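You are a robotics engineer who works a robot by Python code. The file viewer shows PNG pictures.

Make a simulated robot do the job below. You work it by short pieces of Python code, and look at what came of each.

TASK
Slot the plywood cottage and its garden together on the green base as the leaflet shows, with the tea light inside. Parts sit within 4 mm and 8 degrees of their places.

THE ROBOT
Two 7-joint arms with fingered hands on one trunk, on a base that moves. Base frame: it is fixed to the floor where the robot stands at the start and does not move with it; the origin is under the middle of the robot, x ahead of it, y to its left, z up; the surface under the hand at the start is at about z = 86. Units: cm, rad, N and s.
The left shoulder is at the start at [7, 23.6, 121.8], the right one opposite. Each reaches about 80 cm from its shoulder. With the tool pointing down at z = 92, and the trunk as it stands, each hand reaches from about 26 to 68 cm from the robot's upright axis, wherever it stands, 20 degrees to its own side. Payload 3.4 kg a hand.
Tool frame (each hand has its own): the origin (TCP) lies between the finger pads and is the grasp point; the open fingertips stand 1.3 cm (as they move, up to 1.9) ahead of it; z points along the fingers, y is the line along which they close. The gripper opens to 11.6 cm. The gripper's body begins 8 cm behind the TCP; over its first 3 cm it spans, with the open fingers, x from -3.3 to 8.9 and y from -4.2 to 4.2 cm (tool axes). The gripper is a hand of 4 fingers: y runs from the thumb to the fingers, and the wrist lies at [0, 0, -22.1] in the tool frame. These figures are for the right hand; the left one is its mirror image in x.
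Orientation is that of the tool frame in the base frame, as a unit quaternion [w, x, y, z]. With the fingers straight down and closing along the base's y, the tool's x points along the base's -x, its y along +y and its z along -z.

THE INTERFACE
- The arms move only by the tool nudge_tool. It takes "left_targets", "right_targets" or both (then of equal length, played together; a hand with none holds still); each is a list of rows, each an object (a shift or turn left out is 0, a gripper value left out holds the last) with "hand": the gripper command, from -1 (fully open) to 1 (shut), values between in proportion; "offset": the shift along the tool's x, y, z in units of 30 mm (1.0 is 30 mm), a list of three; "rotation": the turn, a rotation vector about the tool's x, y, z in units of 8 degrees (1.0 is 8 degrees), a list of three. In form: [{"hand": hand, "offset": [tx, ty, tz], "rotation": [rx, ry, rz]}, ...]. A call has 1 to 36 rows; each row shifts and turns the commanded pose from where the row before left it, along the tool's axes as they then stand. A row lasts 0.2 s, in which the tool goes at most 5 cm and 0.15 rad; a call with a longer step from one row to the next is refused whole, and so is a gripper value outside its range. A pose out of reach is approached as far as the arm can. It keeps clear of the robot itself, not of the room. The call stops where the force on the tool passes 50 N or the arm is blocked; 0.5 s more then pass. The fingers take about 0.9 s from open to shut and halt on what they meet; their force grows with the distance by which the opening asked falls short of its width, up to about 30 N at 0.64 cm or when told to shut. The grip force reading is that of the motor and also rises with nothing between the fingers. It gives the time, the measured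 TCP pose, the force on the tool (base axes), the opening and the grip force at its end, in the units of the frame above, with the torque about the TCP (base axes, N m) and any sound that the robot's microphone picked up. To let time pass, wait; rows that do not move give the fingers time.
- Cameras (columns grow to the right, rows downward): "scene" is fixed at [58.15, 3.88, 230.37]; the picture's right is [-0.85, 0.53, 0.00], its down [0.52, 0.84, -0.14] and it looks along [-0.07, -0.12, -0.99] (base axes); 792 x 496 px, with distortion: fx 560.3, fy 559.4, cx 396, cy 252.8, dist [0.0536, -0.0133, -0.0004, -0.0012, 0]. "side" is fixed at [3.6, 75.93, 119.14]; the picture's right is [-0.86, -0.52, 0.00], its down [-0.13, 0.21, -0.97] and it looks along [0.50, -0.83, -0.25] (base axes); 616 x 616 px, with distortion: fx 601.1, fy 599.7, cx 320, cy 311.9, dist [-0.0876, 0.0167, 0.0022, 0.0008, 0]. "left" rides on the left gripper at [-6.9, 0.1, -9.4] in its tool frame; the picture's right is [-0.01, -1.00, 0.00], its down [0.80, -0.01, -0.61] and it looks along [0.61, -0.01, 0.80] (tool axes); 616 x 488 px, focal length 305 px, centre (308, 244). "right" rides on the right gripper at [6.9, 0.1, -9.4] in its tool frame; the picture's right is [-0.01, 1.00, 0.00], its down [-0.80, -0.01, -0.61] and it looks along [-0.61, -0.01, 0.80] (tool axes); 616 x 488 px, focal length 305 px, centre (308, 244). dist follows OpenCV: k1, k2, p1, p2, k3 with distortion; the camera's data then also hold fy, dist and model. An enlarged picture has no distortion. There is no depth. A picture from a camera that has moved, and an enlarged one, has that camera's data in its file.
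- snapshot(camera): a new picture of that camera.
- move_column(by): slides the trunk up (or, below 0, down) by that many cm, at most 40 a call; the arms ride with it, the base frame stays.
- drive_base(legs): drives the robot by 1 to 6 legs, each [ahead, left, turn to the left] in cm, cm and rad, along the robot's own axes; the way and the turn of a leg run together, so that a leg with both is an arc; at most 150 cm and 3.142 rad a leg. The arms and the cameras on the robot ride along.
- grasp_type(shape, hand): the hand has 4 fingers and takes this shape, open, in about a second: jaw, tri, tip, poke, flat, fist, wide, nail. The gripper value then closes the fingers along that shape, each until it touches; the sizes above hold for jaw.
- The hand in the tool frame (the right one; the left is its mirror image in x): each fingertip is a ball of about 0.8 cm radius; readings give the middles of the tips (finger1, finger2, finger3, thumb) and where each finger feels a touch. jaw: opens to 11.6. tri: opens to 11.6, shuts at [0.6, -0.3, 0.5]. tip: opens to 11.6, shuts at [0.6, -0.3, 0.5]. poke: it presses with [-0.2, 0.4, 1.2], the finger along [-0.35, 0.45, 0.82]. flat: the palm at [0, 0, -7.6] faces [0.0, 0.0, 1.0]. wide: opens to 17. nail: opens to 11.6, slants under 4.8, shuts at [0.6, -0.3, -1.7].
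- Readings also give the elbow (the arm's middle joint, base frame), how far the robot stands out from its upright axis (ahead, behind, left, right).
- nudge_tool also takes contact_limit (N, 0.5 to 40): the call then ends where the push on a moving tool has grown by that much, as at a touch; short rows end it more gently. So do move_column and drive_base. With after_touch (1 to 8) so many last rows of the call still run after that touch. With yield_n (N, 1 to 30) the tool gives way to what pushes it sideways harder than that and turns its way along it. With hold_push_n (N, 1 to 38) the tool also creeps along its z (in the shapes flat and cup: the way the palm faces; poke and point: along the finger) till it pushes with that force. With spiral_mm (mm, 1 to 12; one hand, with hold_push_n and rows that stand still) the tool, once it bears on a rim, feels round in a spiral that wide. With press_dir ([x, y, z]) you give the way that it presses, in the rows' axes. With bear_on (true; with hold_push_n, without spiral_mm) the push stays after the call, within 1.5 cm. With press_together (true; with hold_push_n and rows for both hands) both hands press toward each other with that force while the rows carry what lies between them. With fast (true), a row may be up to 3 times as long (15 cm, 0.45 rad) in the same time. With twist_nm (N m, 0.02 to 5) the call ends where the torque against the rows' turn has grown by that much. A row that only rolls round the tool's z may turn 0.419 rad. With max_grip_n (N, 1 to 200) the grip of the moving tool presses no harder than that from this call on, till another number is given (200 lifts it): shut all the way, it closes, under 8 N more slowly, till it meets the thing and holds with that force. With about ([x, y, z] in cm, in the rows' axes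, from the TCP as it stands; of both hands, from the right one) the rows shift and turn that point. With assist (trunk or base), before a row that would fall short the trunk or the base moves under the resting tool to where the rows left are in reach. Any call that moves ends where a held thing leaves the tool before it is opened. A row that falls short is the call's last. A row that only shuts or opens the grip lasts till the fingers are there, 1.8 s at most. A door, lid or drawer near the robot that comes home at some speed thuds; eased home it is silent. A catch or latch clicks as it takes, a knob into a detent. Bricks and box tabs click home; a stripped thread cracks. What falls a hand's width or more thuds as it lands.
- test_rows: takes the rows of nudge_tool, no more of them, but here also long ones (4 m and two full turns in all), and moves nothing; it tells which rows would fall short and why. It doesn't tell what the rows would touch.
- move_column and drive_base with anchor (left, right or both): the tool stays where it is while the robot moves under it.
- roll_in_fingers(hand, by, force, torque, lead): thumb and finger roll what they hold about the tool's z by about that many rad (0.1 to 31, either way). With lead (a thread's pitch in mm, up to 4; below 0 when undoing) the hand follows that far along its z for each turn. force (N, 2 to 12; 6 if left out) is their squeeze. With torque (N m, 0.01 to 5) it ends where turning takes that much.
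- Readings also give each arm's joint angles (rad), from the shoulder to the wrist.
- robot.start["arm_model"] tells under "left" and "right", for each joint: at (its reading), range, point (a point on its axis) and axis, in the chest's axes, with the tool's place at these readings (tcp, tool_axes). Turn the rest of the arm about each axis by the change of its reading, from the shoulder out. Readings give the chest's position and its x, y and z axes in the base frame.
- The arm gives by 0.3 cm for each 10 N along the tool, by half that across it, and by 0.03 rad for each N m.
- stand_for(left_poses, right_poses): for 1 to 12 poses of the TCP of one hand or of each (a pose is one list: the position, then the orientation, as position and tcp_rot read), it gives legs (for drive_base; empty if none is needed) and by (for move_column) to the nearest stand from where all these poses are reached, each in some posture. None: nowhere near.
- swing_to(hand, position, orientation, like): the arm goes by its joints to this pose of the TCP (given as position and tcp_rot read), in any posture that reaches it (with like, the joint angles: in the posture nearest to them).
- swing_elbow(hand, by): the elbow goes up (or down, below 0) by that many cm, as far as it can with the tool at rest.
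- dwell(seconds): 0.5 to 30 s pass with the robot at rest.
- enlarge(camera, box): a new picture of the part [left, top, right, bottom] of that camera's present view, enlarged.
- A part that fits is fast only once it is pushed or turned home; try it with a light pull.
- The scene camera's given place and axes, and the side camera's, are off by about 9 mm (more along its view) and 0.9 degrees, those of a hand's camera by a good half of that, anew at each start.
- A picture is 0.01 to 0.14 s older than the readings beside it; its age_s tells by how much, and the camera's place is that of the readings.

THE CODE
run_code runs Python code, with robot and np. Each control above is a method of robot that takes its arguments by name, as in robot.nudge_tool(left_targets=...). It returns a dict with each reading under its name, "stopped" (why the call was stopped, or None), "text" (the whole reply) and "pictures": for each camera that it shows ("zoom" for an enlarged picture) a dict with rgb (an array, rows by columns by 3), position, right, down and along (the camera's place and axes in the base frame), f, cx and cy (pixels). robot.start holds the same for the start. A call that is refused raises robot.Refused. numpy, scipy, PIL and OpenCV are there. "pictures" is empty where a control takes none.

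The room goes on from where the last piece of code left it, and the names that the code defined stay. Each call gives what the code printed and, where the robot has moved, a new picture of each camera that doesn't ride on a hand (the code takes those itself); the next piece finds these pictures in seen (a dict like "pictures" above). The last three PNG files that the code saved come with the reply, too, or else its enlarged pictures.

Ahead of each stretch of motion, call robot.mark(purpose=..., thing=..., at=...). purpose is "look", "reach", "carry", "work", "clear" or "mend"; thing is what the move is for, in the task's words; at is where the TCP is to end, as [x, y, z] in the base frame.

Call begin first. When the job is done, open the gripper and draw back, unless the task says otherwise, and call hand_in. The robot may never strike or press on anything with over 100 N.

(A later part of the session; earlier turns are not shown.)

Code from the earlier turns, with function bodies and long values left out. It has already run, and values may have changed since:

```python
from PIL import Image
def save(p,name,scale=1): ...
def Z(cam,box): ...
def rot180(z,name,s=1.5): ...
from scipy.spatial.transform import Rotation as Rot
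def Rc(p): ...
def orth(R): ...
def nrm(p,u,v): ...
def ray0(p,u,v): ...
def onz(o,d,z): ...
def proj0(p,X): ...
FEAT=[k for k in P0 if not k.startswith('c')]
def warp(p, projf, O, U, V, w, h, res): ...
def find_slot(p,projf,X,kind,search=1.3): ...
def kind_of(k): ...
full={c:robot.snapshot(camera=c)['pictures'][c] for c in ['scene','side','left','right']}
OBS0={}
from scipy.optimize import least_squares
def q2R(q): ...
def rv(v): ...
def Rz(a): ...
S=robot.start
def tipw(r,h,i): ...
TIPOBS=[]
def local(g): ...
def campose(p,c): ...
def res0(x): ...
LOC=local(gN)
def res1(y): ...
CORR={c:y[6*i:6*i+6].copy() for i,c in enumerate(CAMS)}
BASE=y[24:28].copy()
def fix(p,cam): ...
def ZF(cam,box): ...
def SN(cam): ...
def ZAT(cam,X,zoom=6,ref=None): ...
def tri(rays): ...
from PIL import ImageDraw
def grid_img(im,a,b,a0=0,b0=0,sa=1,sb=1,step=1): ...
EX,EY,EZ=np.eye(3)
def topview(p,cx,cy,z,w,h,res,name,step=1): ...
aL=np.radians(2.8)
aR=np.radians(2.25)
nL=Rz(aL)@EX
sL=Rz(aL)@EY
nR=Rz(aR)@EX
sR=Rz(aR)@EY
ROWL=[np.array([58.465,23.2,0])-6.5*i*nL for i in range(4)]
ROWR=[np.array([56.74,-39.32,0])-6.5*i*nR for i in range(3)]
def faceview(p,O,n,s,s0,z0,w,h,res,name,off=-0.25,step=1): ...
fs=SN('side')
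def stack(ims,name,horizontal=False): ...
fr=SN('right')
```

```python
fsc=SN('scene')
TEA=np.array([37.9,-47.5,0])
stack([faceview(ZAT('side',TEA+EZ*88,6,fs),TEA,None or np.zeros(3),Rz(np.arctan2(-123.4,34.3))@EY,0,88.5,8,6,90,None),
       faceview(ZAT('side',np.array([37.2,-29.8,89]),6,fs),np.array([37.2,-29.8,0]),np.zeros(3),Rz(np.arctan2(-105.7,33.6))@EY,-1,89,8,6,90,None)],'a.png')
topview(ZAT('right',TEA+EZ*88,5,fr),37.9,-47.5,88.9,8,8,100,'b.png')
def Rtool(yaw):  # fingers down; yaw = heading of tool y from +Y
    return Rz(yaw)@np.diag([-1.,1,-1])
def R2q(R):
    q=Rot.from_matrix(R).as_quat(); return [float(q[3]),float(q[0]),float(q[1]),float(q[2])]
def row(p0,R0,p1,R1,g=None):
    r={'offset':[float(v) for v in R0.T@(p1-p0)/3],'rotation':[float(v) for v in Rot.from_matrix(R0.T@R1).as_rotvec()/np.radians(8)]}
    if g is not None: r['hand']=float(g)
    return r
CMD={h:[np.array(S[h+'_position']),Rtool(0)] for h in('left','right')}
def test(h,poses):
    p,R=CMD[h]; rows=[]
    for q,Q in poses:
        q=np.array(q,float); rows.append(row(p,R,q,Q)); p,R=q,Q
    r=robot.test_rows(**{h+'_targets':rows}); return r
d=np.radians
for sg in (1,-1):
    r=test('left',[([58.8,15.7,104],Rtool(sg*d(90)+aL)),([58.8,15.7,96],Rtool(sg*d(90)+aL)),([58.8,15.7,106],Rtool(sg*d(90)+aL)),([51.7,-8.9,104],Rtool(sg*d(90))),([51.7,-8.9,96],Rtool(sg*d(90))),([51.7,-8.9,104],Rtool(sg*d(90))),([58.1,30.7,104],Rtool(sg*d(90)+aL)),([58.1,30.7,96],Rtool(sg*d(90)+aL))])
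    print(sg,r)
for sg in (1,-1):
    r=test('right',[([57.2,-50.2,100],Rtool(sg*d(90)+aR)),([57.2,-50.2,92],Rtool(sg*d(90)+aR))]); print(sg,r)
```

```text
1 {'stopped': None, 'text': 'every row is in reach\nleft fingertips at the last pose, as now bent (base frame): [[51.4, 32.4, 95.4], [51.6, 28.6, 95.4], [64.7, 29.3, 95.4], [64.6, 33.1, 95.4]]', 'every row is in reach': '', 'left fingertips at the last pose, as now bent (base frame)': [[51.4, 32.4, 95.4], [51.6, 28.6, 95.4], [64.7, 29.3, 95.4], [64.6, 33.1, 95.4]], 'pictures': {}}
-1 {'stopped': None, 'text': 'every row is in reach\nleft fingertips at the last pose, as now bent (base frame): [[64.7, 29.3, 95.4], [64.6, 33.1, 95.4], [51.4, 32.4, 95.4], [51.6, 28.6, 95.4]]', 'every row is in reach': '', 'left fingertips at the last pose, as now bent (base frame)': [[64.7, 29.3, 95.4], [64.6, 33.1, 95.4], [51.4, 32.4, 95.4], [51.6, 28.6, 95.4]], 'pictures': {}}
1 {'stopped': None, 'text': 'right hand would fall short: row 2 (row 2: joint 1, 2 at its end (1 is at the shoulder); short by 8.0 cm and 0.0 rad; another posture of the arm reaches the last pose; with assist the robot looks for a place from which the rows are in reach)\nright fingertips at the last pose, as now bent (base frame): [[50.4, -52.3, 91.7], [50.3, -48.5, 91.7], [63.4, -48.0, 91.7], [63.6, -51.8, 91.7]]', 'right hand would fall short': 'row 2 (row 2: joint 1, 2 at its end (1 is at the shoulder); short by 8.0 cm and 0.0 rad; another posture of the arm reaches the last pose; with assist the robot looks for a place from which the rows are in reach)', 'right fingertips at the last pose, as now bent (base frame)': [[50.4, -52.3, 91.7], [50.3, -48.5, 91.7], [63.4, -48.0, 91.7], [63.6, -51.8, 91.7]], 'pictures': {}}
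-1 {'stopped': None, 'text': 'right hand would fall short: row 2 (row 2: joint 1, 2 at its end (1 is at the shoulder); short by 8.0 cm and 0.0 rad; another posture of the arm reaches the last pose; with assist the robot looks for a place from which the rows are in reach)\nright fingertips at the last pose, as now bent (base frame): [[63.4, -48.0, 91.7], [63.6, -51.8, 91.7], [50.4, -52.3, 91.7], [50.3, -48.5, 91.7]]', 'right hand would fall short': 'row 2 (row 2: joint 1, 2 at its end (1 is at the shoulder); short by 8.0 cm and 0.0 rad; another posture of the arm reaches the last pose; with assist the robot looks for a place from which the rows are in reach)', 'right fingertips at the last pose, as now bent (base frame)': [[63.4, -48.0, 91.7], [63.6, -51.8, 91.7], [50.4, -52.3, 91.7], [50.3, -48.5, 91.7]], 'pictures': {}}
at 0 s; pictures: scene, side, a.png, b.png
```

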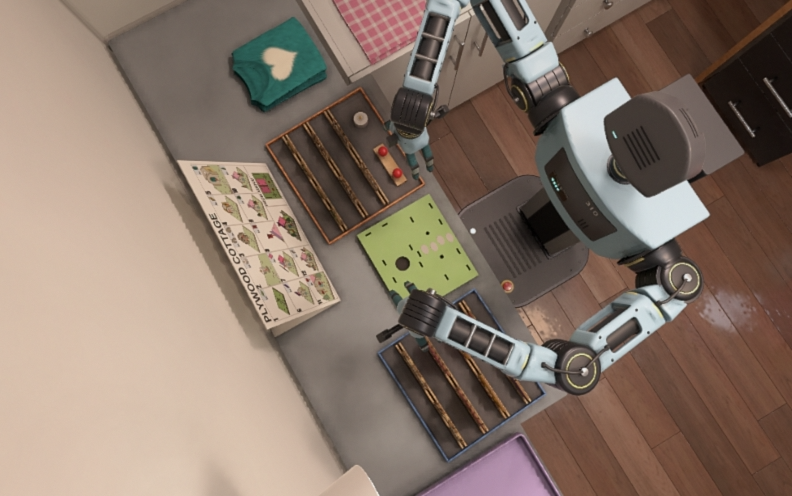

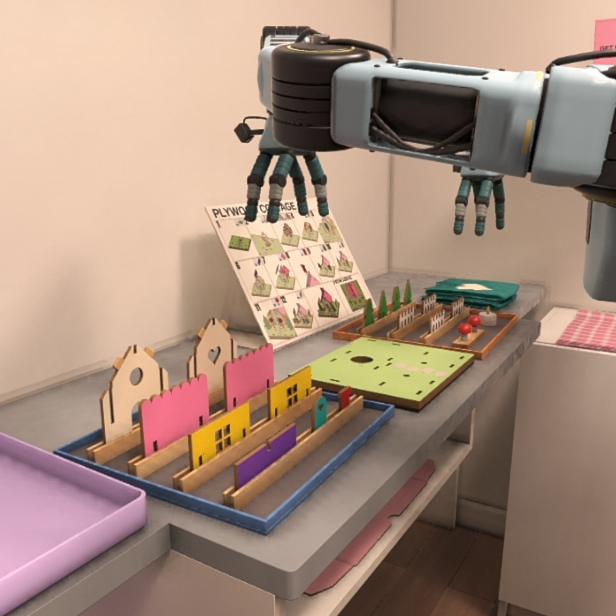

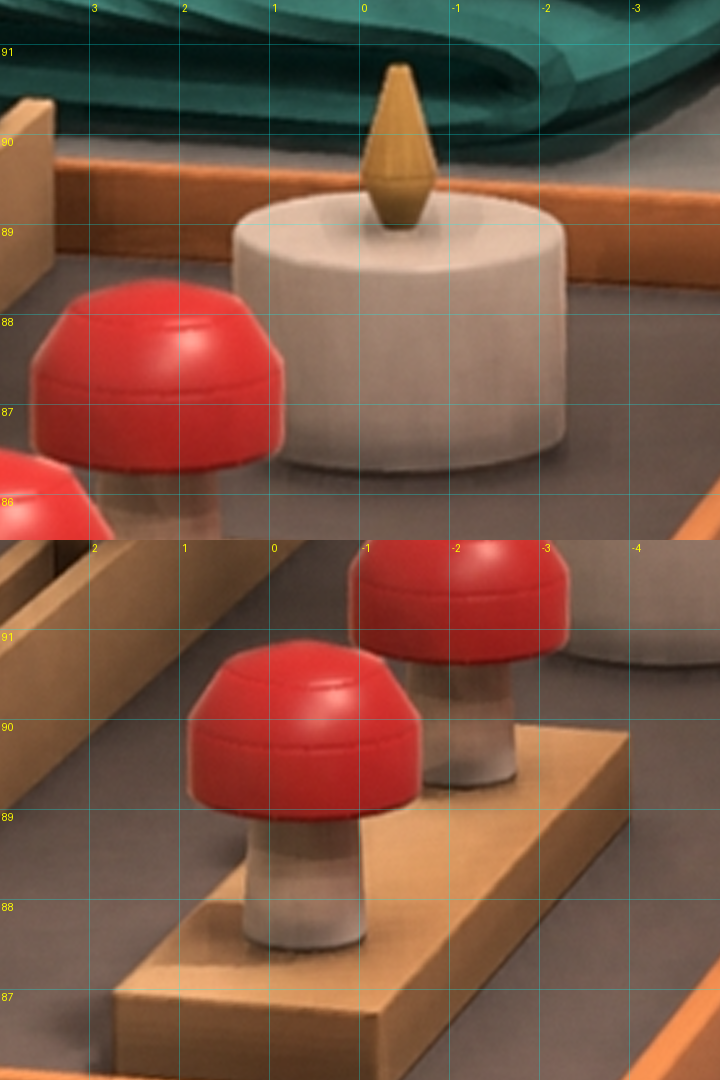

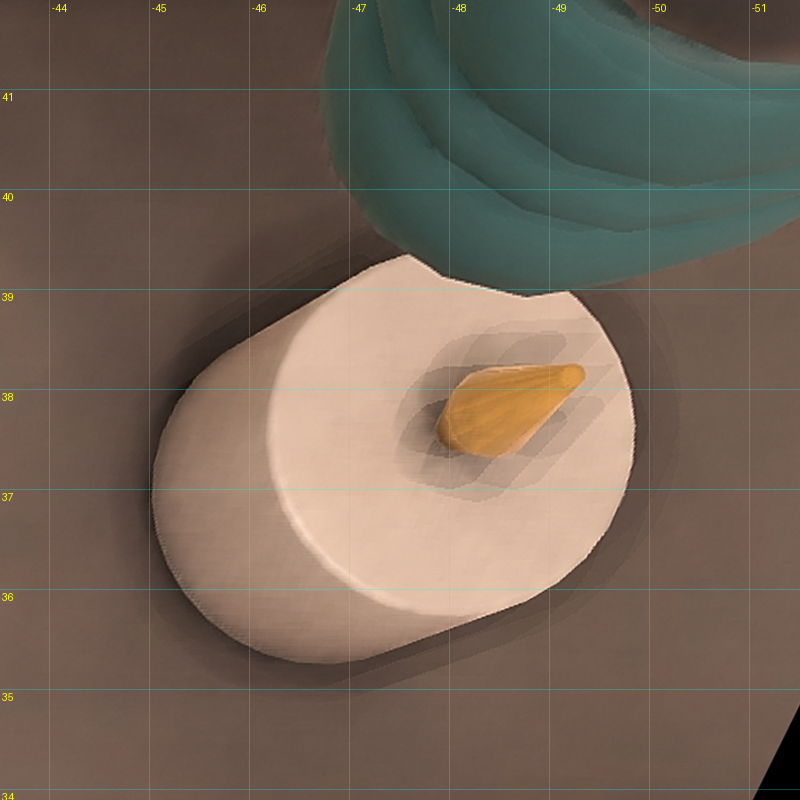

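```python
from scipy.spatial.transform import Slerp
from scipy.ndimage import gaussian_filter1d
GRIP={'left':-1.0,'right':-1.0}; LAST=dict(S); LOG=[]
def gv(gap,full=11.6): return float(np.clip(1-2*gap/full,-1,1))
def plan(h,wps,vmax=3.8,wmax=0.135,acc=0.34,rnd=4.0,vend=None):
    """wps: list of (p,R|None,g|None); rounded corners; eased speed. returns list of (p,R,g)"""
    P=[CMD[h][0]]; RR=[CMD[h][1]]; G=[GRIP[h]]
    for w in wps:
        P.append(np.array(w[0],float)); RR.append(w[1] if len(w)>1 else None); G.append(w[2] if len(w)>2 else None)
    P=np.array(P); seg=np.maximum(np.linalg.norm(np.diff(P,axis=0),axis=1),1e-3); s=np.r_[0,np.cumsum(seg)]
    if RR[-1] is None: RR[-1]=[r for r in RR if r is not None][-1]
    if G[-1] is None: G[-1]=[g for g in G if g is not None][-1]
    t=np.linspace(0,s[-1],1500); X=np.stack([np.interp(t,s,P[:,i]) for i in range(3)],1)
    for i in range(1,len(P)-1):
        r=min(rnd,seg[i-1]*0.5,seg[i]*0.5); a=P[i]-(P[i]-P[i-1])/seg[i-1]*r; b=P[i]+(P[i+1]-P[i])/seg[i]*r
        m=abs(t-s[i])<r; u=((t[m]-s[i]+r)/(2*r))[:,None]; X[m]=(1-u)**2*a+2*u*(1-u)*P[i]+u*u*b
    ir=[i for i,r in enumerate(RR) if r is not None]; ig=[i for i,g in enumerate(G) if g is not None]
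    rot=Slerp(s[ir],Rot.from_matrix([RR[i] for i in ir]))(t); g=np.interp(t,s[ig],[G[i] for i in ig])
    c=np.maximum(np.linalg.norm(np.diff(X,axis=0),axis=1)/vmax,(rot[:-1].inv()*rot[1:]).magnitude()/wmax); c=np.r_[0,np.cumsum(np.maximum(c,1e-9))]
    v=np.minimum(1,np.minimum(np.sqrt(2*acc*c+1e-6),np.sqrt(2*acc*0.6*(c[-1]-c)+1e-6))); vm=(v[1:]+v[:-1])/2
    T=np.r_[0,np.cumsum(np.diff(c)/vm)]; n=max(1,int(np.ceil(T[-1])))
    tt=np.interp(np.linspace(0,T[-1],n+1)[1:],T,t); tt[-1]=t[-1]
    sl=Slerp(t,rot)
    return [(np.array([np.interp(u,t,X[:,i]) for i in range(3)]),sl([u]).as_matrix()[0],float(np.interp(u,t,g))) for u in tt]
def torows(h,seq):
    p,R=CMD[h]; rows=[]
    for q,Q,g in seq: rows.append(row(p,R,q,Q,g)); p,R=q,Q
    return rows
def meas(r,h): return np.array(r[h+'_position']),q2R(r[h+'_tcp_rot'])
def rdiff(A,B): return np.degrees(Rot.from_matrix(A@B.T).as_rotvec())
def report(r,hands):
    for h in hands:
        p,R=meas(r,h)
        print(h,'t=%.1f'%r['clock'],'pos',p,'meas-cmd',p-CMD[h][0],'rot',rdiff(R,CMD[h][1]).round(2),'F',r[h+'_force'],'T',r[h+'_wrist_torque'],'gap',r[h+'_finger_gap'],'gf',r[h+'_gripper_force'])
    if r['stopped']: print('STOPPED:',r['stopped'])
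    known=('clock','left_','right_','trunk travel','robot x','stands out','chest ')
    for l in r['text'].split('\n'):
        if not l.startswith(known) or 'touch' in l or 'mean' in l: print('   >',l)
def run(left=None,right=None,check=True,**kw):
    global LAST
    seqs={h:list(s) for h,s in(('left',left),('right',right)) if s is not None}
    n=max(len(s) for s in seqs.values())
    for h,s in seqs.items(): s+= [s[-1]]*(n-len(s))
    for i0 in range(0,n,36):
        args={h+'_targets':torows(h,s[i0:i0+36]) for h,s in seqs.items()}
        if check:
            t=robot.test_rows(**args)
            if 'every row is in reach' not in t['text']: print(t['text']); raise RuntimeError('out of reach')
        r=robot.nudge_tool(**args,**kw); LAST=r
        for h,s in seqs.items():
            e=s[min(n,i0+36)-1]; CMD[h]=[e[0].copy(),e[1].copy()]; GRIP[h]=e[2]
        if r['stopped']: break
    report(r,seqs); LOG.append((r['clock'],{h:(CMD[h][0].copy(),CMD[h][1].copy()) for h in CMD},{k:v for k,v in r.items() if k!='pictures'}))
    return r
def mark(purpose,thing,at): robot.mark(purpose=purpose,thing=thing,at=[float(v) for v in at])
TEA=np.array([37.6,-48.02,88.92])
GB=ROWL[0]-7.55*sL   # heart gable
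mark('reach','tea light',TEA+[0,0,0])
sr=plan('right',[([37.6,-46.5,101],None,None),(TEA+[0,0,5.5],Rtool(0),gv(5.0))])
sl=plan('left',[(GB+[0,0,104.5],Rtool(d(90)+aL),gv(3.2))])
print(len(sr),len(sl))
r=run(sl,sr); print(r['text']); print(r['pictures'].keys())
pr=SN('right'); pl=SN('left'); save(pr,'a.png',1.6); save(pl,'b.png',1.6)
```

```text
11 16
left t=4.7 pos [ 58.85  15.85 104.32] meas-cmd [ 0.016  0.191 -0.18 ] rot [-0.24  0.08 -0.21] F [-0.7, -0.1, 0.3] T [0.03, 0.03, 0.02] gap 3.22 gf 0.0
right t=4.7 pos [ 37.32 -48.11  94.63] meas-cmd [-0.28 -0.09  0.21] rot [0.11 0.11 0.  ] F [0.2, 0.1, 0.3] T [0.0, -0.03, -0.04] gap 4.95 gf 0.0
   > left joints allow a turn about the tool's z of: [3.665, -2.269]
   > right joints allow a turn about the tool's z of: [1.222, -4.712]
clock: 4.7
left_position: [58.85, 15.85, 104.32]
left_tcp_rot: [0.002, 0.723, -0.691, 0.001]
left_force: [-0.7, -0.1, 0.3]
left_wrist_torque: [0.03, 0.03, 0.02]
left_finger_gap: 3.22
left_gripper_force: 0.0
left_shape: jaw
left_fingertips: [[-1.92, 2.43, 0.47], [1.85, 2.39, 0.38], [1.88, -2.42, 0.4], [-1.91, -2.39, 0.52]]
left_joint angles: [1.644, 0.431, -1.532, 1.094, -1.543, 1.66, 0.71]
left_elbow: [32.89, 32.47, 123.71]
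right_position: [37.32, -48.11, 94.63]
right_tcp_rot: [-0.001, 0.0, 1.0, 0.001]
right_force: [0.2, 0.1, 0.3]
right_wrist_torque: [0.0, -0.03, -0.04]
right_finger_gap: 4.95
right_gripper_force: 0.0
right_shape: jaw
right_fingertips: [[1.88, 3.17, 0.52], [-1.92, 3.21, 0.5], [-1.81, -3.33, 0.48], [1.87, -3.29, 0.46]]
right_joint angles: [0.25, 1.787, -0.548, 1.866, -1.445, 1.232, 1.759]
right_elbow: [8.34, -50.92, 126.78]
left joints allow a turn about the tool's z of: [3.665, -2.269]
right joints allow a turn about the tool's z of: [1.222, -4.712]
trunk travel left (down, up): [-72.5, 21.5]
robot x, y, heading: [0.24, -0.32, -0.0]
stands out: [65.0, 26.3, 38.9, 56.8]
chest position: [0.41, -0.19, 121.87]
chest axes: [[1.0, 0.0, -0.0025], [0.0, 1.0, 0.001], [0.0025, -0.001, 1.0]]
dict_keys([])
at 5 s; pictures: scene, side, a.png, b.png
```

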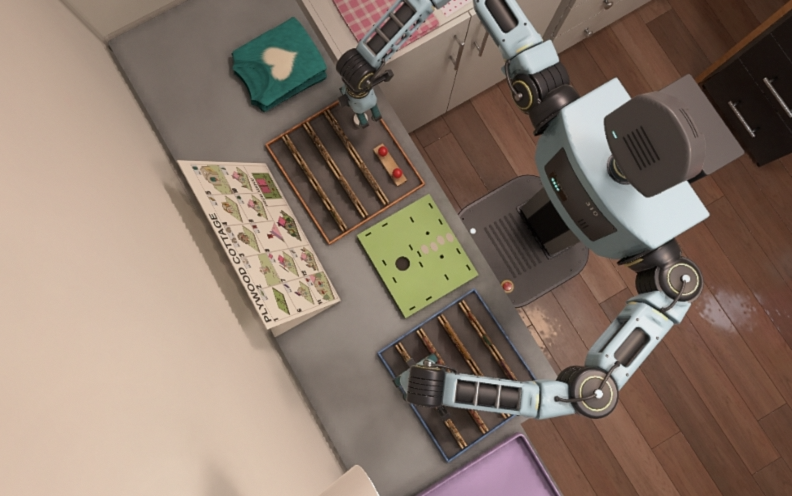

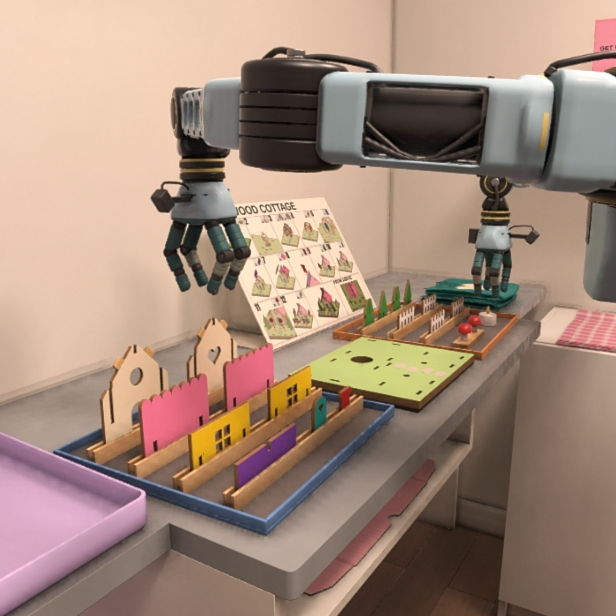

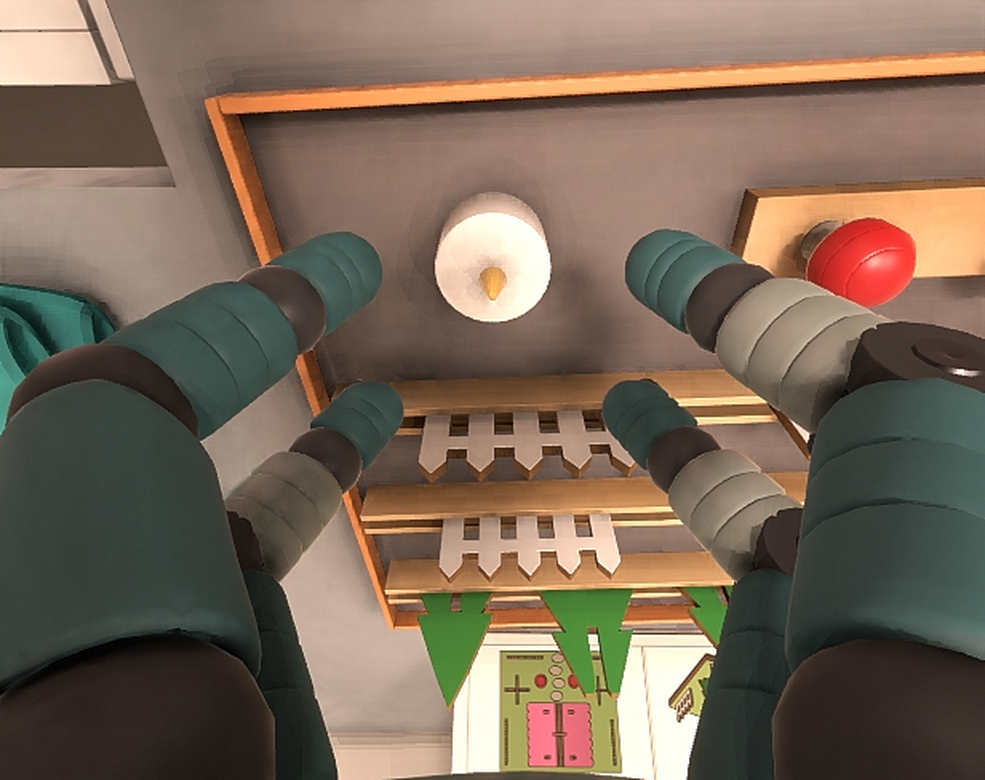

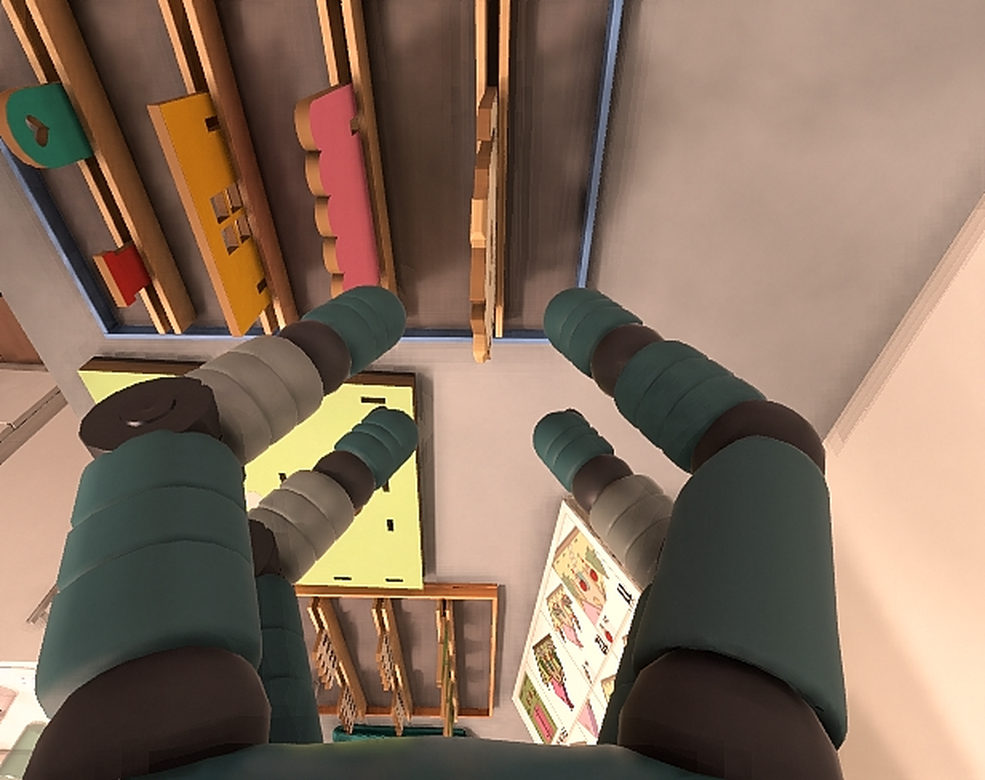

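```python
def mount(p,r,h):
    o,R=p['raw'] if 'raw' in p else (np.array(p['position']),orth(Rc(p))); t,T=meas(r,h)
    return T.T@(o-t),T.T@R
for h,p0,p1 in(('left',full['left'],pl),('right',full['right'],pr)):
    for p,rr in((p0,S),(p1,LAST)):
        a,b=mount(p,rr,h); print(h,a,b.T.ravel())
zr=ZF('right',[170,120,460,350]); zl=ZF('left',[170,150,440,350])
def draw_tips(p,r,h,I,s):
    D=ImageDraw.Draw(I)
    for i in range(4):
        X=tipw(r,h,i); u,v=proj0(p,X)[0]*s; rad=0.8*p['f']/((X-p['position'])@p['along'])*s
        D.ellipse([u-rad,v-rad,u+rad,v+rad],outline=(255,0,0))
for p,h,n in((zr,'right','a.png'),(zl,'left','b.png')):
    I=Image.fromarray(p['rgb']).resize((1232,976),Image.LANCZOS); draw_tips(p,LAST,h,I,2); I.save(n)
save(ZF('side',[140,170,280,310]),'c.png',1.6)
```

```text
left [-7.091 -0.007 -9.394] [-0.011 -1.    -0.001  0.795 -0.008 -0.606  0.606 -0.007  0.795]
left [-6.918  0.05  -9.619] [-0.007 -1.    -0.001  0.797 -0.005 -0.604  0.604 -0.005  0.797]
right [ 6.96   0.149 -9.67 ] [-0.01   1.     0.001 -0.795 -0.007 -0.607 -0.607 -0.007  0.795]
right [ 6.959  0.169 -9.526] [-0.009  1.     0.001 -0.794 -0.006 -0.608 -0.608 -0.007  0.794]
at 5 s; pictures: a.png, b.png, c.png
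```

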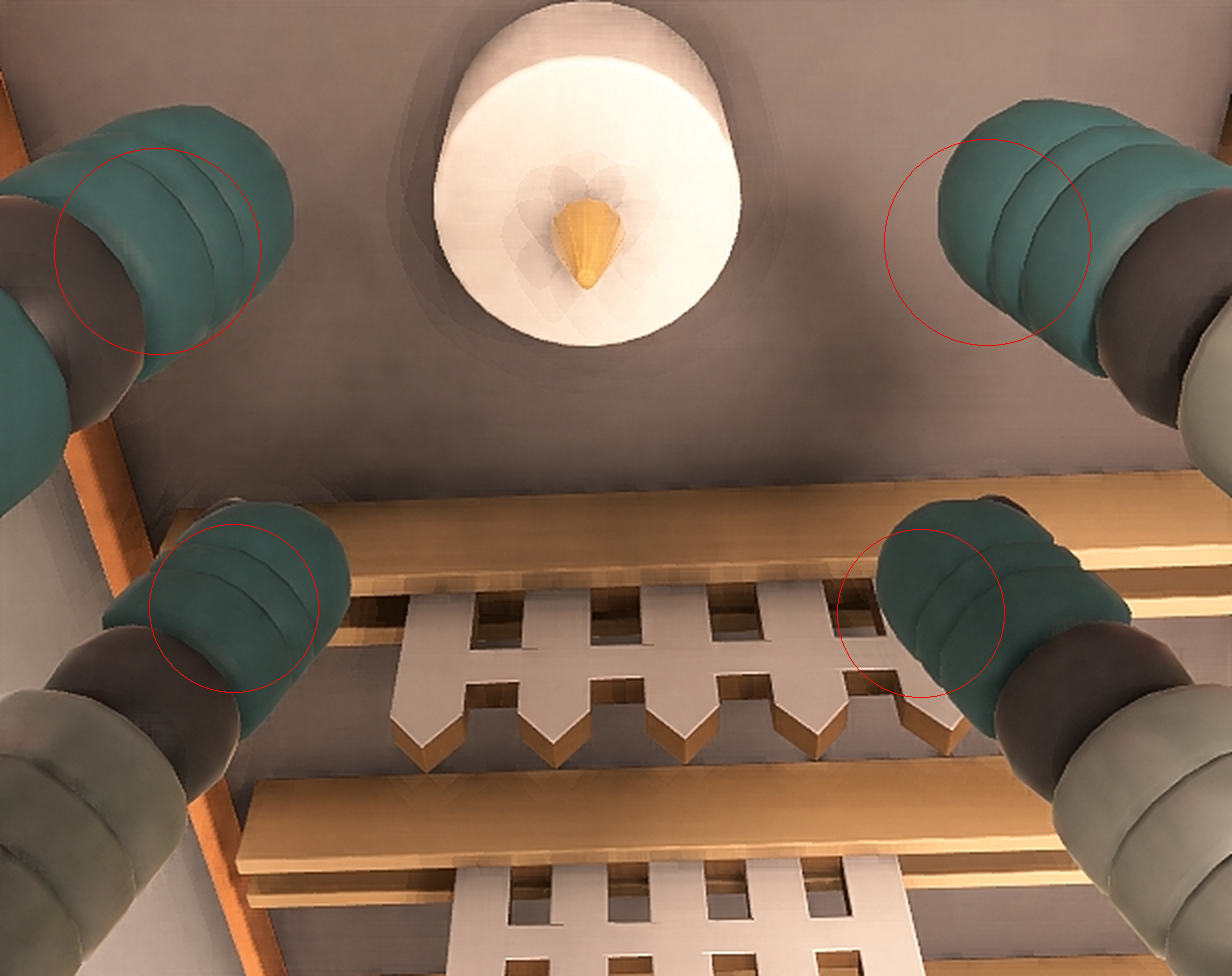

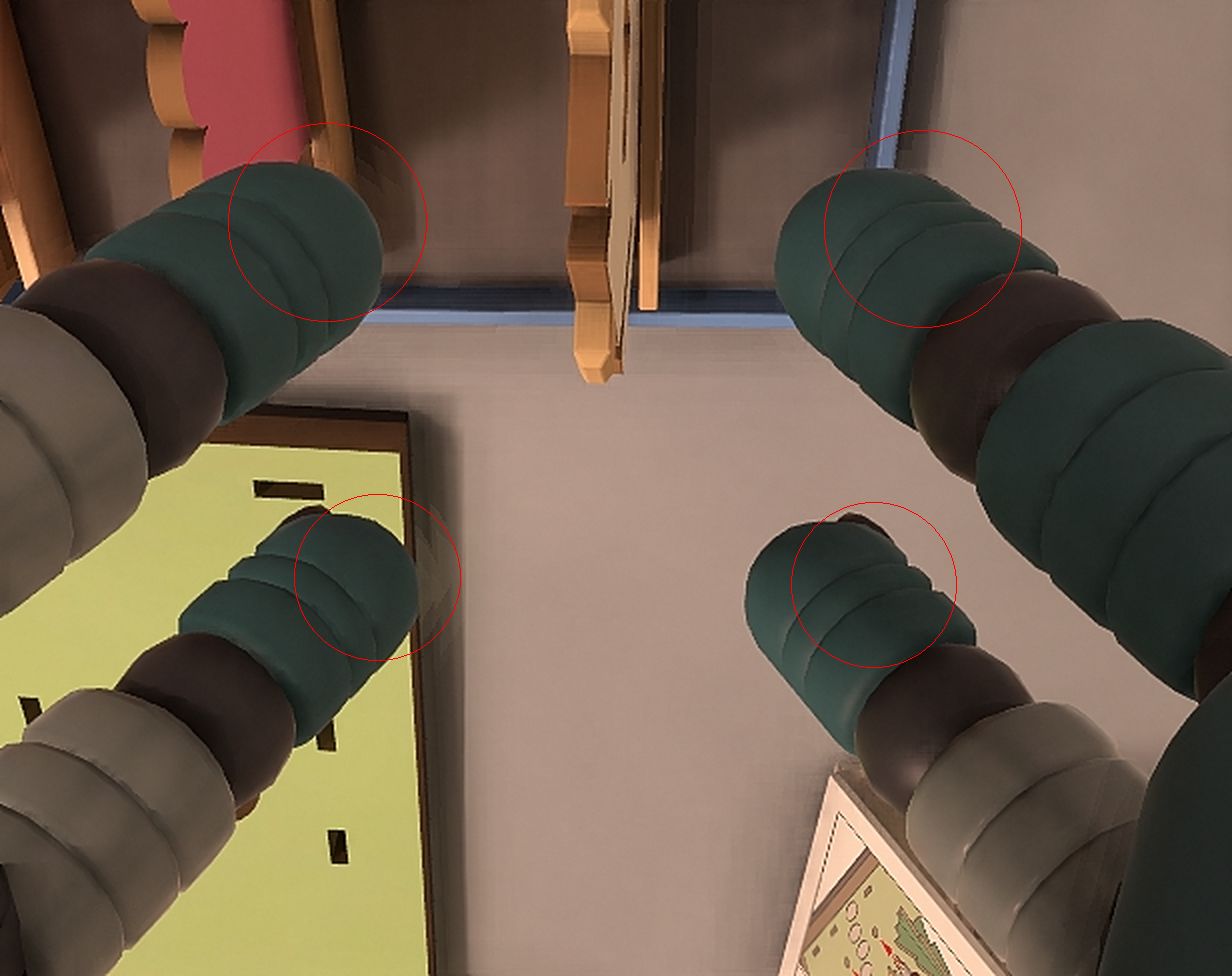

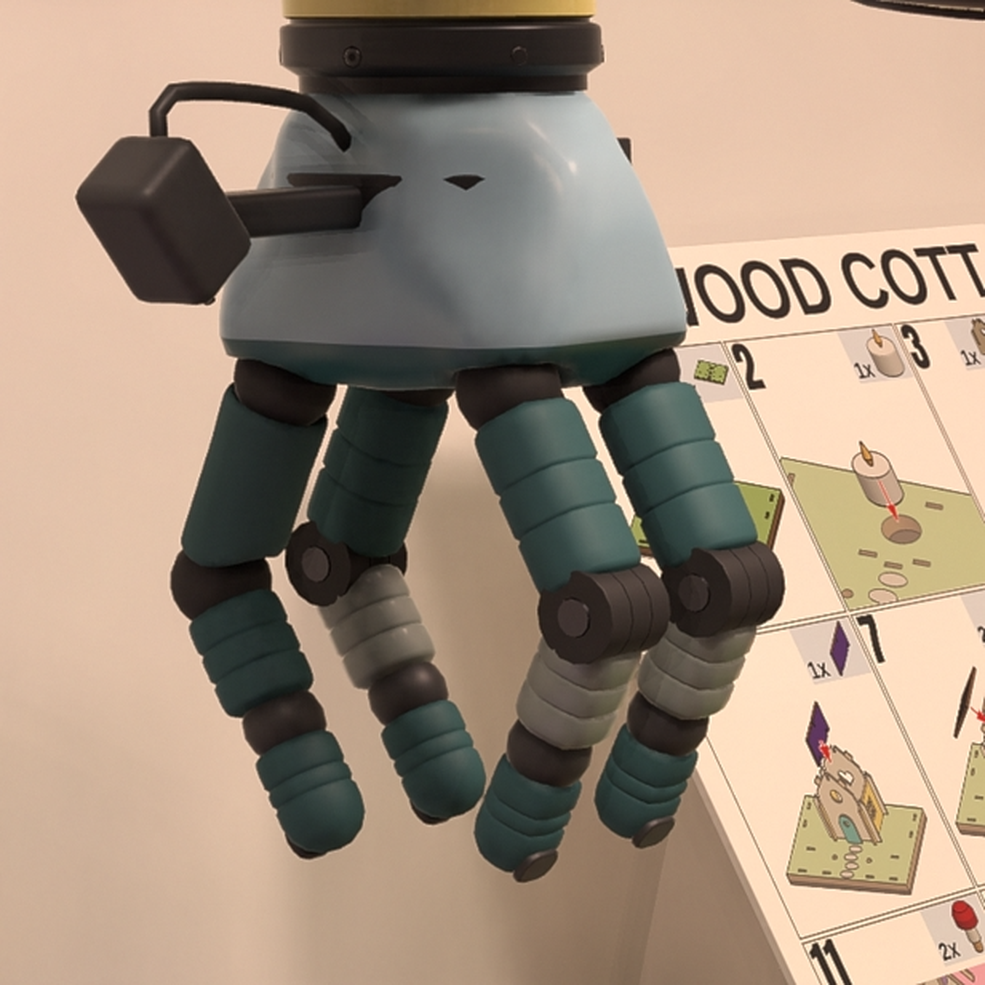

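```python
from scipy.ndimage import map_coordinates
def samp(im,uv):
    uv=np.asarray(uv); return np.stack([map_coordinates(im[...,c].astype(np.float32),[uv[...,1]-0.5,uv[...,0]-0.5],order=1,mode='nearest') for c in range(3)],-1)
def fit_tip(p,c0,dirimg,rad,half=65):
    """silhouette points of a teal ball; c0 px centre guess, dirimg pointing direction in image"""
    a0=np.arctan2(dirimg[1],dirimg[0]); out=[]
    for a in a0+np.radians(np.linspace(-half,half,21)):
        e=np.array([np.cos(a),np.sin(a)]); t=np.arange(rad*0.6,rad*1.45,0.25); c=samp(p['rgb'],c0+t[:,None]*e)
        teal=c[:,1]-c[:,0]
        if teal[:3].mean()<4: continue
        g=np.linalg.norm(gaussian_filter1d(c,3,axis=0,order=1),axis=1)
        idx=np.where(teal<0)[0]
        if not len(idx): continue
        i=idx[0]; lo=max(0,i-10); j=lo+np.argmax(g[lo:i+10]); out.append(c0+t[j]*e)
    return np.array(out)
TIPSIL=[]  # (hand, tip centre in tool, normalized silhouette pts)
ims=[]
for p,h,cs in((zr,'right',{3:(189,209),0:(1044,203),2:(266,587),1:(961,584)}),(zl,'left',{0:(282,262),3:(876,267),1:(335,597),2:(827,604)})):
    I=Image.fromarray(p['rgb']).resize((1232,976),Image.LANCZOS); D=ImageDraw.Draw(I)
    for i,c in cs.items():
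        tp=np.array(LAST[h+'_fingertips'][i]); near=c[1]<400
        pts_=fit_tip(p,np.array(c)/2,np.array([1 if c[0]<600 else -1,-0.6]),(103 if near else 85)/2,55)
        for q in pts_*2: D.ellipse([q[0]-2,q[1]-2,q[0]+2,q[1]+2],fill=(255,0,0))
        hy=LAST[h+'_finger_gap']/2+0.8
        TIPSIL.append((h,np.array([np.sign(tp[0])*1.9,np.sign(tp[1])*hy,0.48]),np.array([nrm(p,*q) for q in pts_])))
    ims.append(I.crop((0,50,1232,750)))
stack(ims,'a.png')
# nominal mounts
MN={}
for h,p0,p1 in(('left',full['left'],pl),('right',full['right'],pr)):
    MN[h]=[np.array([-6.9 if h=='left' else 6.9,0.1,-9.4]),orth(mount(p0,S,h)[1]+mount(p1,LAST,h)[1])]
# shots: dict(hand, cam raw pose, reading, slots{k:n})
SHOTS=[dict(h=h,raw=(np.array(full[h]['position']),orth(Rc(full[h]))),rd=meas(S,h),cmd=(np.array(S[h+'_position']),Rtool(0)),slots={k:n for (c,k),n in OBS0.items() if c==h},side=[(np.array([np.sign(S[h+'_fingertips'][i][0])*1.9,np.sign(S[h+'_fingertips'][i][1])*6.59,0.5]),n) for hh,i,n in TIPOBS if hh==h],pts={}) for h in('left','right')]
def slotW(k): return BASE[:3]+Rz(BASE[3])@LOC[k]
def see_slots(cam,ref=None,keys=None,search=0.9,zoom=5):
    f=ref or SN(cam); H,W=f['rgb'].shape[:2]; out={}; zs=[]
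    for k in keys or FEAT:
        X=slotW(k)
        if (X-f['position'])@f['along']<2: continue
        u,v=proj0(f,X)[0]
        if not(8<u<W-8 and 8<v<H-8): continue
        dist=np.linalg.norm(X-f['position']); zm=float(np.clip(dist/6.5,1.5,zoom))
        if k=='tea': zm=max(1.2,zm*0.7)
        z=ZAT(cam,X,zm,f)
        b=find_slot(z,proj0,X,kind_of(k),search)
        if b is None: continue
        sz=b[3]; want={'slot':(0.54,1.66),'m':(1.04,1.04),'tea':(3.8,3.8)}[kind_of(k)]
        if abs(sz[0]-want[0])>0.07+0.02*want[0] or abs(sz[1]-want[1])>0.07+0.02*want[1]: continue
        out[k]=nrm(z,*proj0(z,b[1])[0])
    return out
sl_=see_slots('left',pl); print(sl_.keys())
SHOTS.append(dict(h='left',raw=pl['raw'],rd=meas(LAST,'left'),cmd=tuple(CMD['left']),slots=sl_,side=[],pts={}))
save(ZAT('side',CMD['right'][0]+[0,0,-2],6),'b.png',1.5); zb=ZAT('side',CMD['right'][0]+[0,0,-2],6)
zc=ZAT('side',CMD['left'][0]+[0,0,-2],6); save(zc,'c.png',1.5)
for z,h in((zb,'right'),(zc,'left')): print([ (proj0(z,tipw(LAST,h,i))[0]*1.5).round() for i in range(4)])
```

```text
dict_keys(['gbR', 'sRf', 'sRb', 'sLb'])
[array([518., 428.]), array([358., 412.]), array([442., 366.]), array([591., 380.])]
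[array([497., 416.]), array([648., 367.]), array([406., 343.]), array([249., 391.])]
at 5 s; pictures: a.png, b.png, c.png
```

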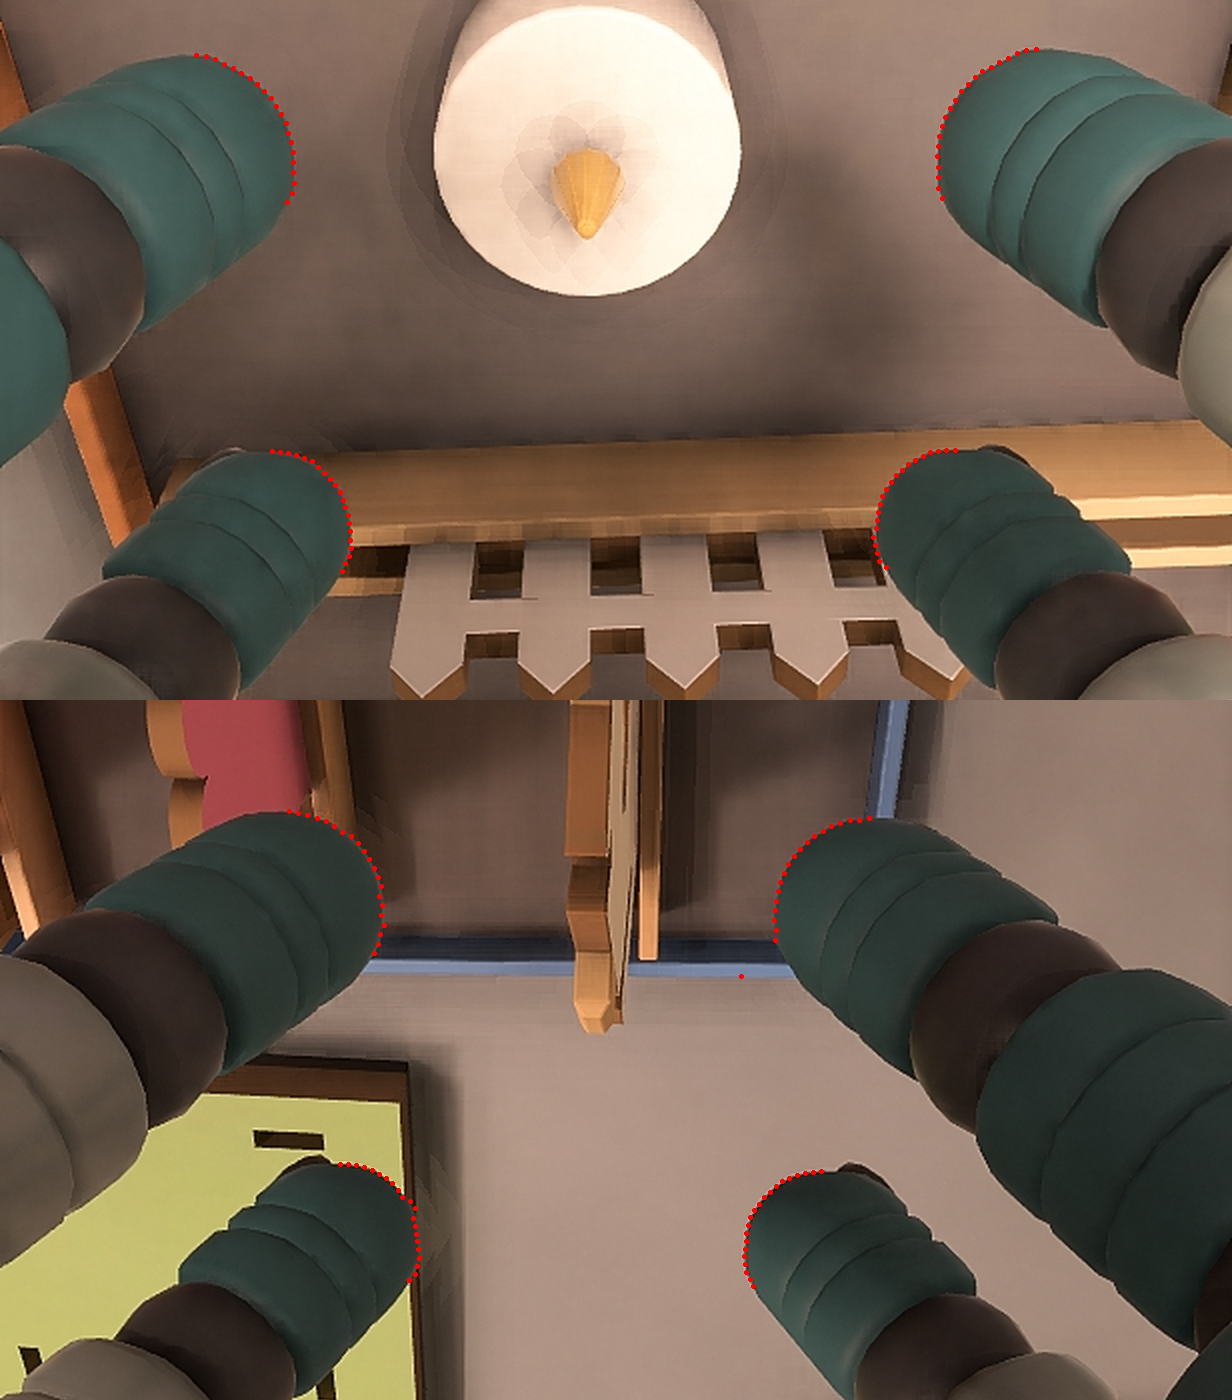

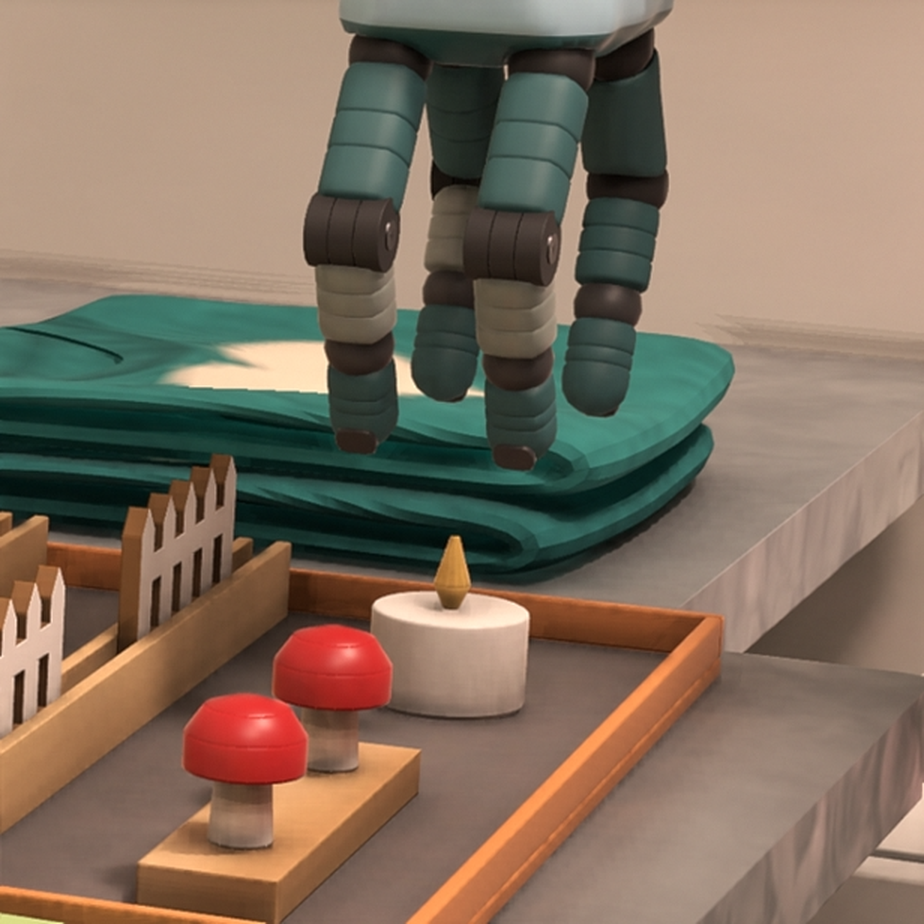

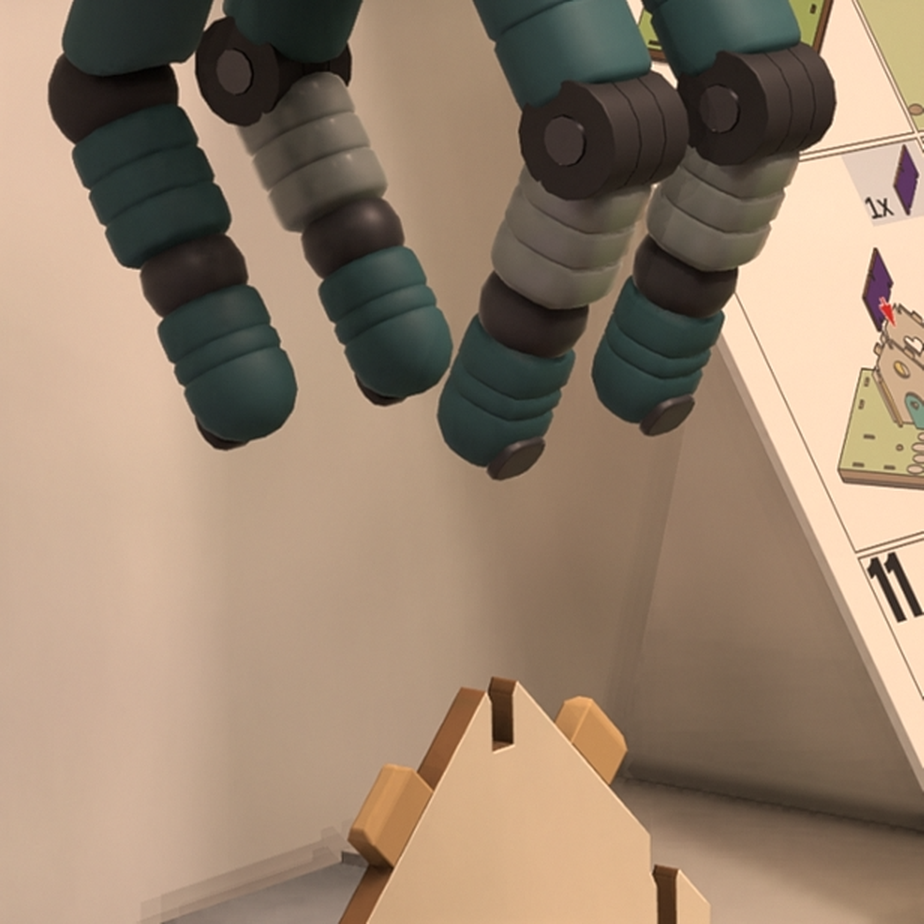

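```python
def tipT(h,i):
    tp=np.array(LAST[h+'_fingertips'][i]); return np.array([np.sign(tp[0])*1.9,np.sign(tp[1])*(LAST[h+'_finger_gap']/2+0.8),0.48])
SHOTS[2]['side']=[(tipT('left',i),nrm(zc,u/1.5,v/1.5)) for i,(u,v) in enumerate([(495,413),(647,369),(398,344),(242,384)])]
SHOTS.append(dict(h='right',raw=pr['raw'],rd=meas(LAST,'right'),cmd=tuple(CMD['right']),slots={},side=[(tipT('right',i),nrm(zb,u/1.5,v/1.5)) for i,(u,v) in enumerate([(521,432),(362,416),(445,369),(596,381)])],pts={}))
# free points: tea top centre, flame tip
def n_of(p,X): return nrm(p,*proj0({k:v for k,v in p.items() if k!='dist'},X)[0])
SHOTS[3]['pts']={'teatop':nrm(zr,587.5/2,201/2),'flame':nrm(zr,588/2,279/2)}
SHOTS[1]['pts']={'teatop':n_of(fr,np.array([37.59,-48.02,88.9])),'flame':n_of(fr,np.array([38.15,-49.24,88.9]))}
FIXOBS=[('side','flame',nrm(zb,455/1.5,537/1.5)),('side','teatop',nrm(zb,451/1.5,607/1.5))]
FREE={'teatop':TEA.copy(),'flame':TEA+[0,0,1.8]}
RAWF={c:(np.array(full[c]['position']),orth(Rc(full[c]))) for c in('scene','side')}
MOUNT={h:np.zeros(6) for h in MN}
def calib(verbose=True,sig_raw=0.1,sig_rd=0.1):
    global BASE
    fk=list(FREE); ns=len(SHOTS)
    def unpack(x):
        return x[:6],x[6:12],{'left':x[12:18],'right':x[18:24]},x[24:28],x[28:28+6*ns].reshape(ns,6),dict(zip(fk,x[28+6*ns:28+6*ns+3*len(fk)].reshape(-1,3))),x[-1]
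    def res(x):
        cs,cd,M,B,SP,FP,rt=unpack(x); out=[]
        PO={c:(RAWF[c][0]+RAWF[c][1]@v[:3],RAWF[c][1]@rv(v[3:])) for c,v in(('scene',cs),('side',cd))}
        RB=Rz(B[3]); W={k:B[:3]+RB@LOC[k] for k in LOC}
        def pe(X,o,R,n): q=(X-o)@R; return q[:2]/q[2]-n,q[2]
        for (c,k),n in OBS0.items():
            if c in PO: out.append(pe(W[k],*PO[c],n)[0]*580/0.04)
        for c,k,n in FIXOBS: out.append(pe(FP[k],*PO[c],n)[0]*580/0.2)
        MM={h:(MN[h][0]+MN[h][1]@M[h][:3],MN[h][1]@rv(M[h][3:])) for h in M}
        for s,v in zip(SHOTS,SP):
            h=s['h']; t=s['rd'][0]+v[:3]; T=rv(v[3:])@s['rd'][1]
            out.append(v[:3]/sig_rd); out.append(v[3:]/0.002)
            out.append((t+T@MN[h][0]-s['raw'][0])/sig_raw); out.append(Rot.from_matrix(T@MN[h][1]@s['raw'][1].T).as_rotvec()/0.002)
            o=t+T@MM[h][0]; R=T@MM[h][1]
            for k,n in s['slots'].items(): out.append(pe(W[k],o,R,n)[0]*305/0.06)
            for k,n in s['pts'].items(): out.append(pe(FP[k],o,R,n)[0]*305/0.3)
            for tp,n in s['side']:
                e,z=pe(t+T@tp,*PO['side'],n); out.append(e*z/0.06)
        for h,tp,ns_ in TIPSIL:
            q=(tp-MM[h][0])@MM[h][1]; dd=np.c_[ns_,np.ones(len(ns_))]; dd/=np.linalg.norm(dd,axis=1)[:,None]
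            e=np.linalg.norm(np.cross(dd,q),axis=1)-rt; out.append(np.clip(e,-0.3,0.3)/0.06)
        out.append(np.array([(rt-0.8)/0.03]))
        for v,s in((cs,1),(cd,1),(M['left'],.55),(M['right'],.55)): out.append(v[:3]/(np.array([0.6,0.6,1.3])*s)); out.append(v[3:]/(0.012*s))
        return np.concatenate(out)
    x0=np.r_[CORR['scene'],CORR['side'],MOUNT['left'],MOUNT['right'],BASE,np.concatenate([s.get('d',np.zeros(6)) for s in SHOTS]),np.concatenate([FREE[k] for k in fk]),0.8]
    sol=least_squares(res,x0,loss='soft_l1',f_scale=2,x_scale=np.where(abs(x0)>5,1,0.01)); sd=np.sqrt(np.diag(np.linalg.inv(sol.jac.T@sol.jac)))
    cs,cd,M,B,SP,FP,rt=unpack(sol.x); sds=unpack(sd)
    CORR['scene']=cs.copy(); CORR['side']=cd.copy(); BASE=B.copy()
    for h in M: MOUNT[h]=M[h].copy(); CORR[h]=M[h].copy()
    for k in fk: FREE[k]=FP[k].copy()
    for s,v in zip(SHOTS,SP): s['d']=v.copy()
    if verbose:
        print('cost',sol.cost,len(sol.fun),'rt',rt); print('scene',cs[:3],np.degrees(cs[3:])); print('side',cd[:3],np.degrees(cd[3:]))
        for h in M: print(h,M[h][:3],np.degrees(M[h][3:]),'sd',sds[2][h][:3],np.degrees(sds[2][h][3:]))
        print('base',B,sds[3]); print(FREE)
        for s,v in zip(SHOTS,SP):
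            t=s['rd'][0]+v[:3]; T=rv(v[3:])@s['rd'][1]
            print(s['h'],len(s['slots']),'true-rd',v[:3],'true-raw',t+T@MN[s['h']][0]-s['raw'][0],'true-cmd',t-s['cmd'][0],rdiff(T,s['cmd'][1]).round(2))
calib()
```

```text
cost 61.74928101751273 408 rt 0.8013032496740803
scene [-0.714  0.09  -2.21 ] [-0.01   0.298 -1.214]
side [-0.58   0.03  -0.668] [ 0.759 -0.296  0.149]
left [ 0.542 -0.403 -0.463] [-0.2   -0.318 -0.392] sd [0.019 0.02  0.03 ] [0.064 0.075 0.078]
right [-0.24   0.456  1.001] [ 0.194 -0.1   -0.075] sd [0.02  0.024 0.03 ] [0.095 0.089 0.082]
base [47.903 -9.236 87.921 -0.002] [0.041 0.04  0.044 0.001]
{'teatop': array([ 37.702, -48.337,  88.884]), 'flame': array([ 37.77 , -48.335,  90.734])}
left 16 true-rd [ 0.121  0.017 -0.067] true-raw [-0.061  0.127 -0.068] true-cmd [ 0.121  0.017 -0.067] [ 0.14  0.17 -0.05]
right 11 true-rd [-0.135 -0.028  0.156] true-raw [-0.053 -0.074 -0.098] true-cmd [-0.135 -0.028  0.156] [ 0.11  0.13 -0.02]
left 4 true-rd [0.025 0.028 0.159] true-raw [-0.014 -0.006 -0.05 ] true-cmd [ 0.041  0.219 -0.021] [-0.16  0.08 -0.29]
right 0 true-rd [0.017 0.005 0.071] true-raw [ 0.067 -0.061 -0.062] true-cmd [-0.263 -0.085  0.281] [ 0.1   0.06 -0.  ]
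at 5 s; pictures: none, as the robot has not moved
```

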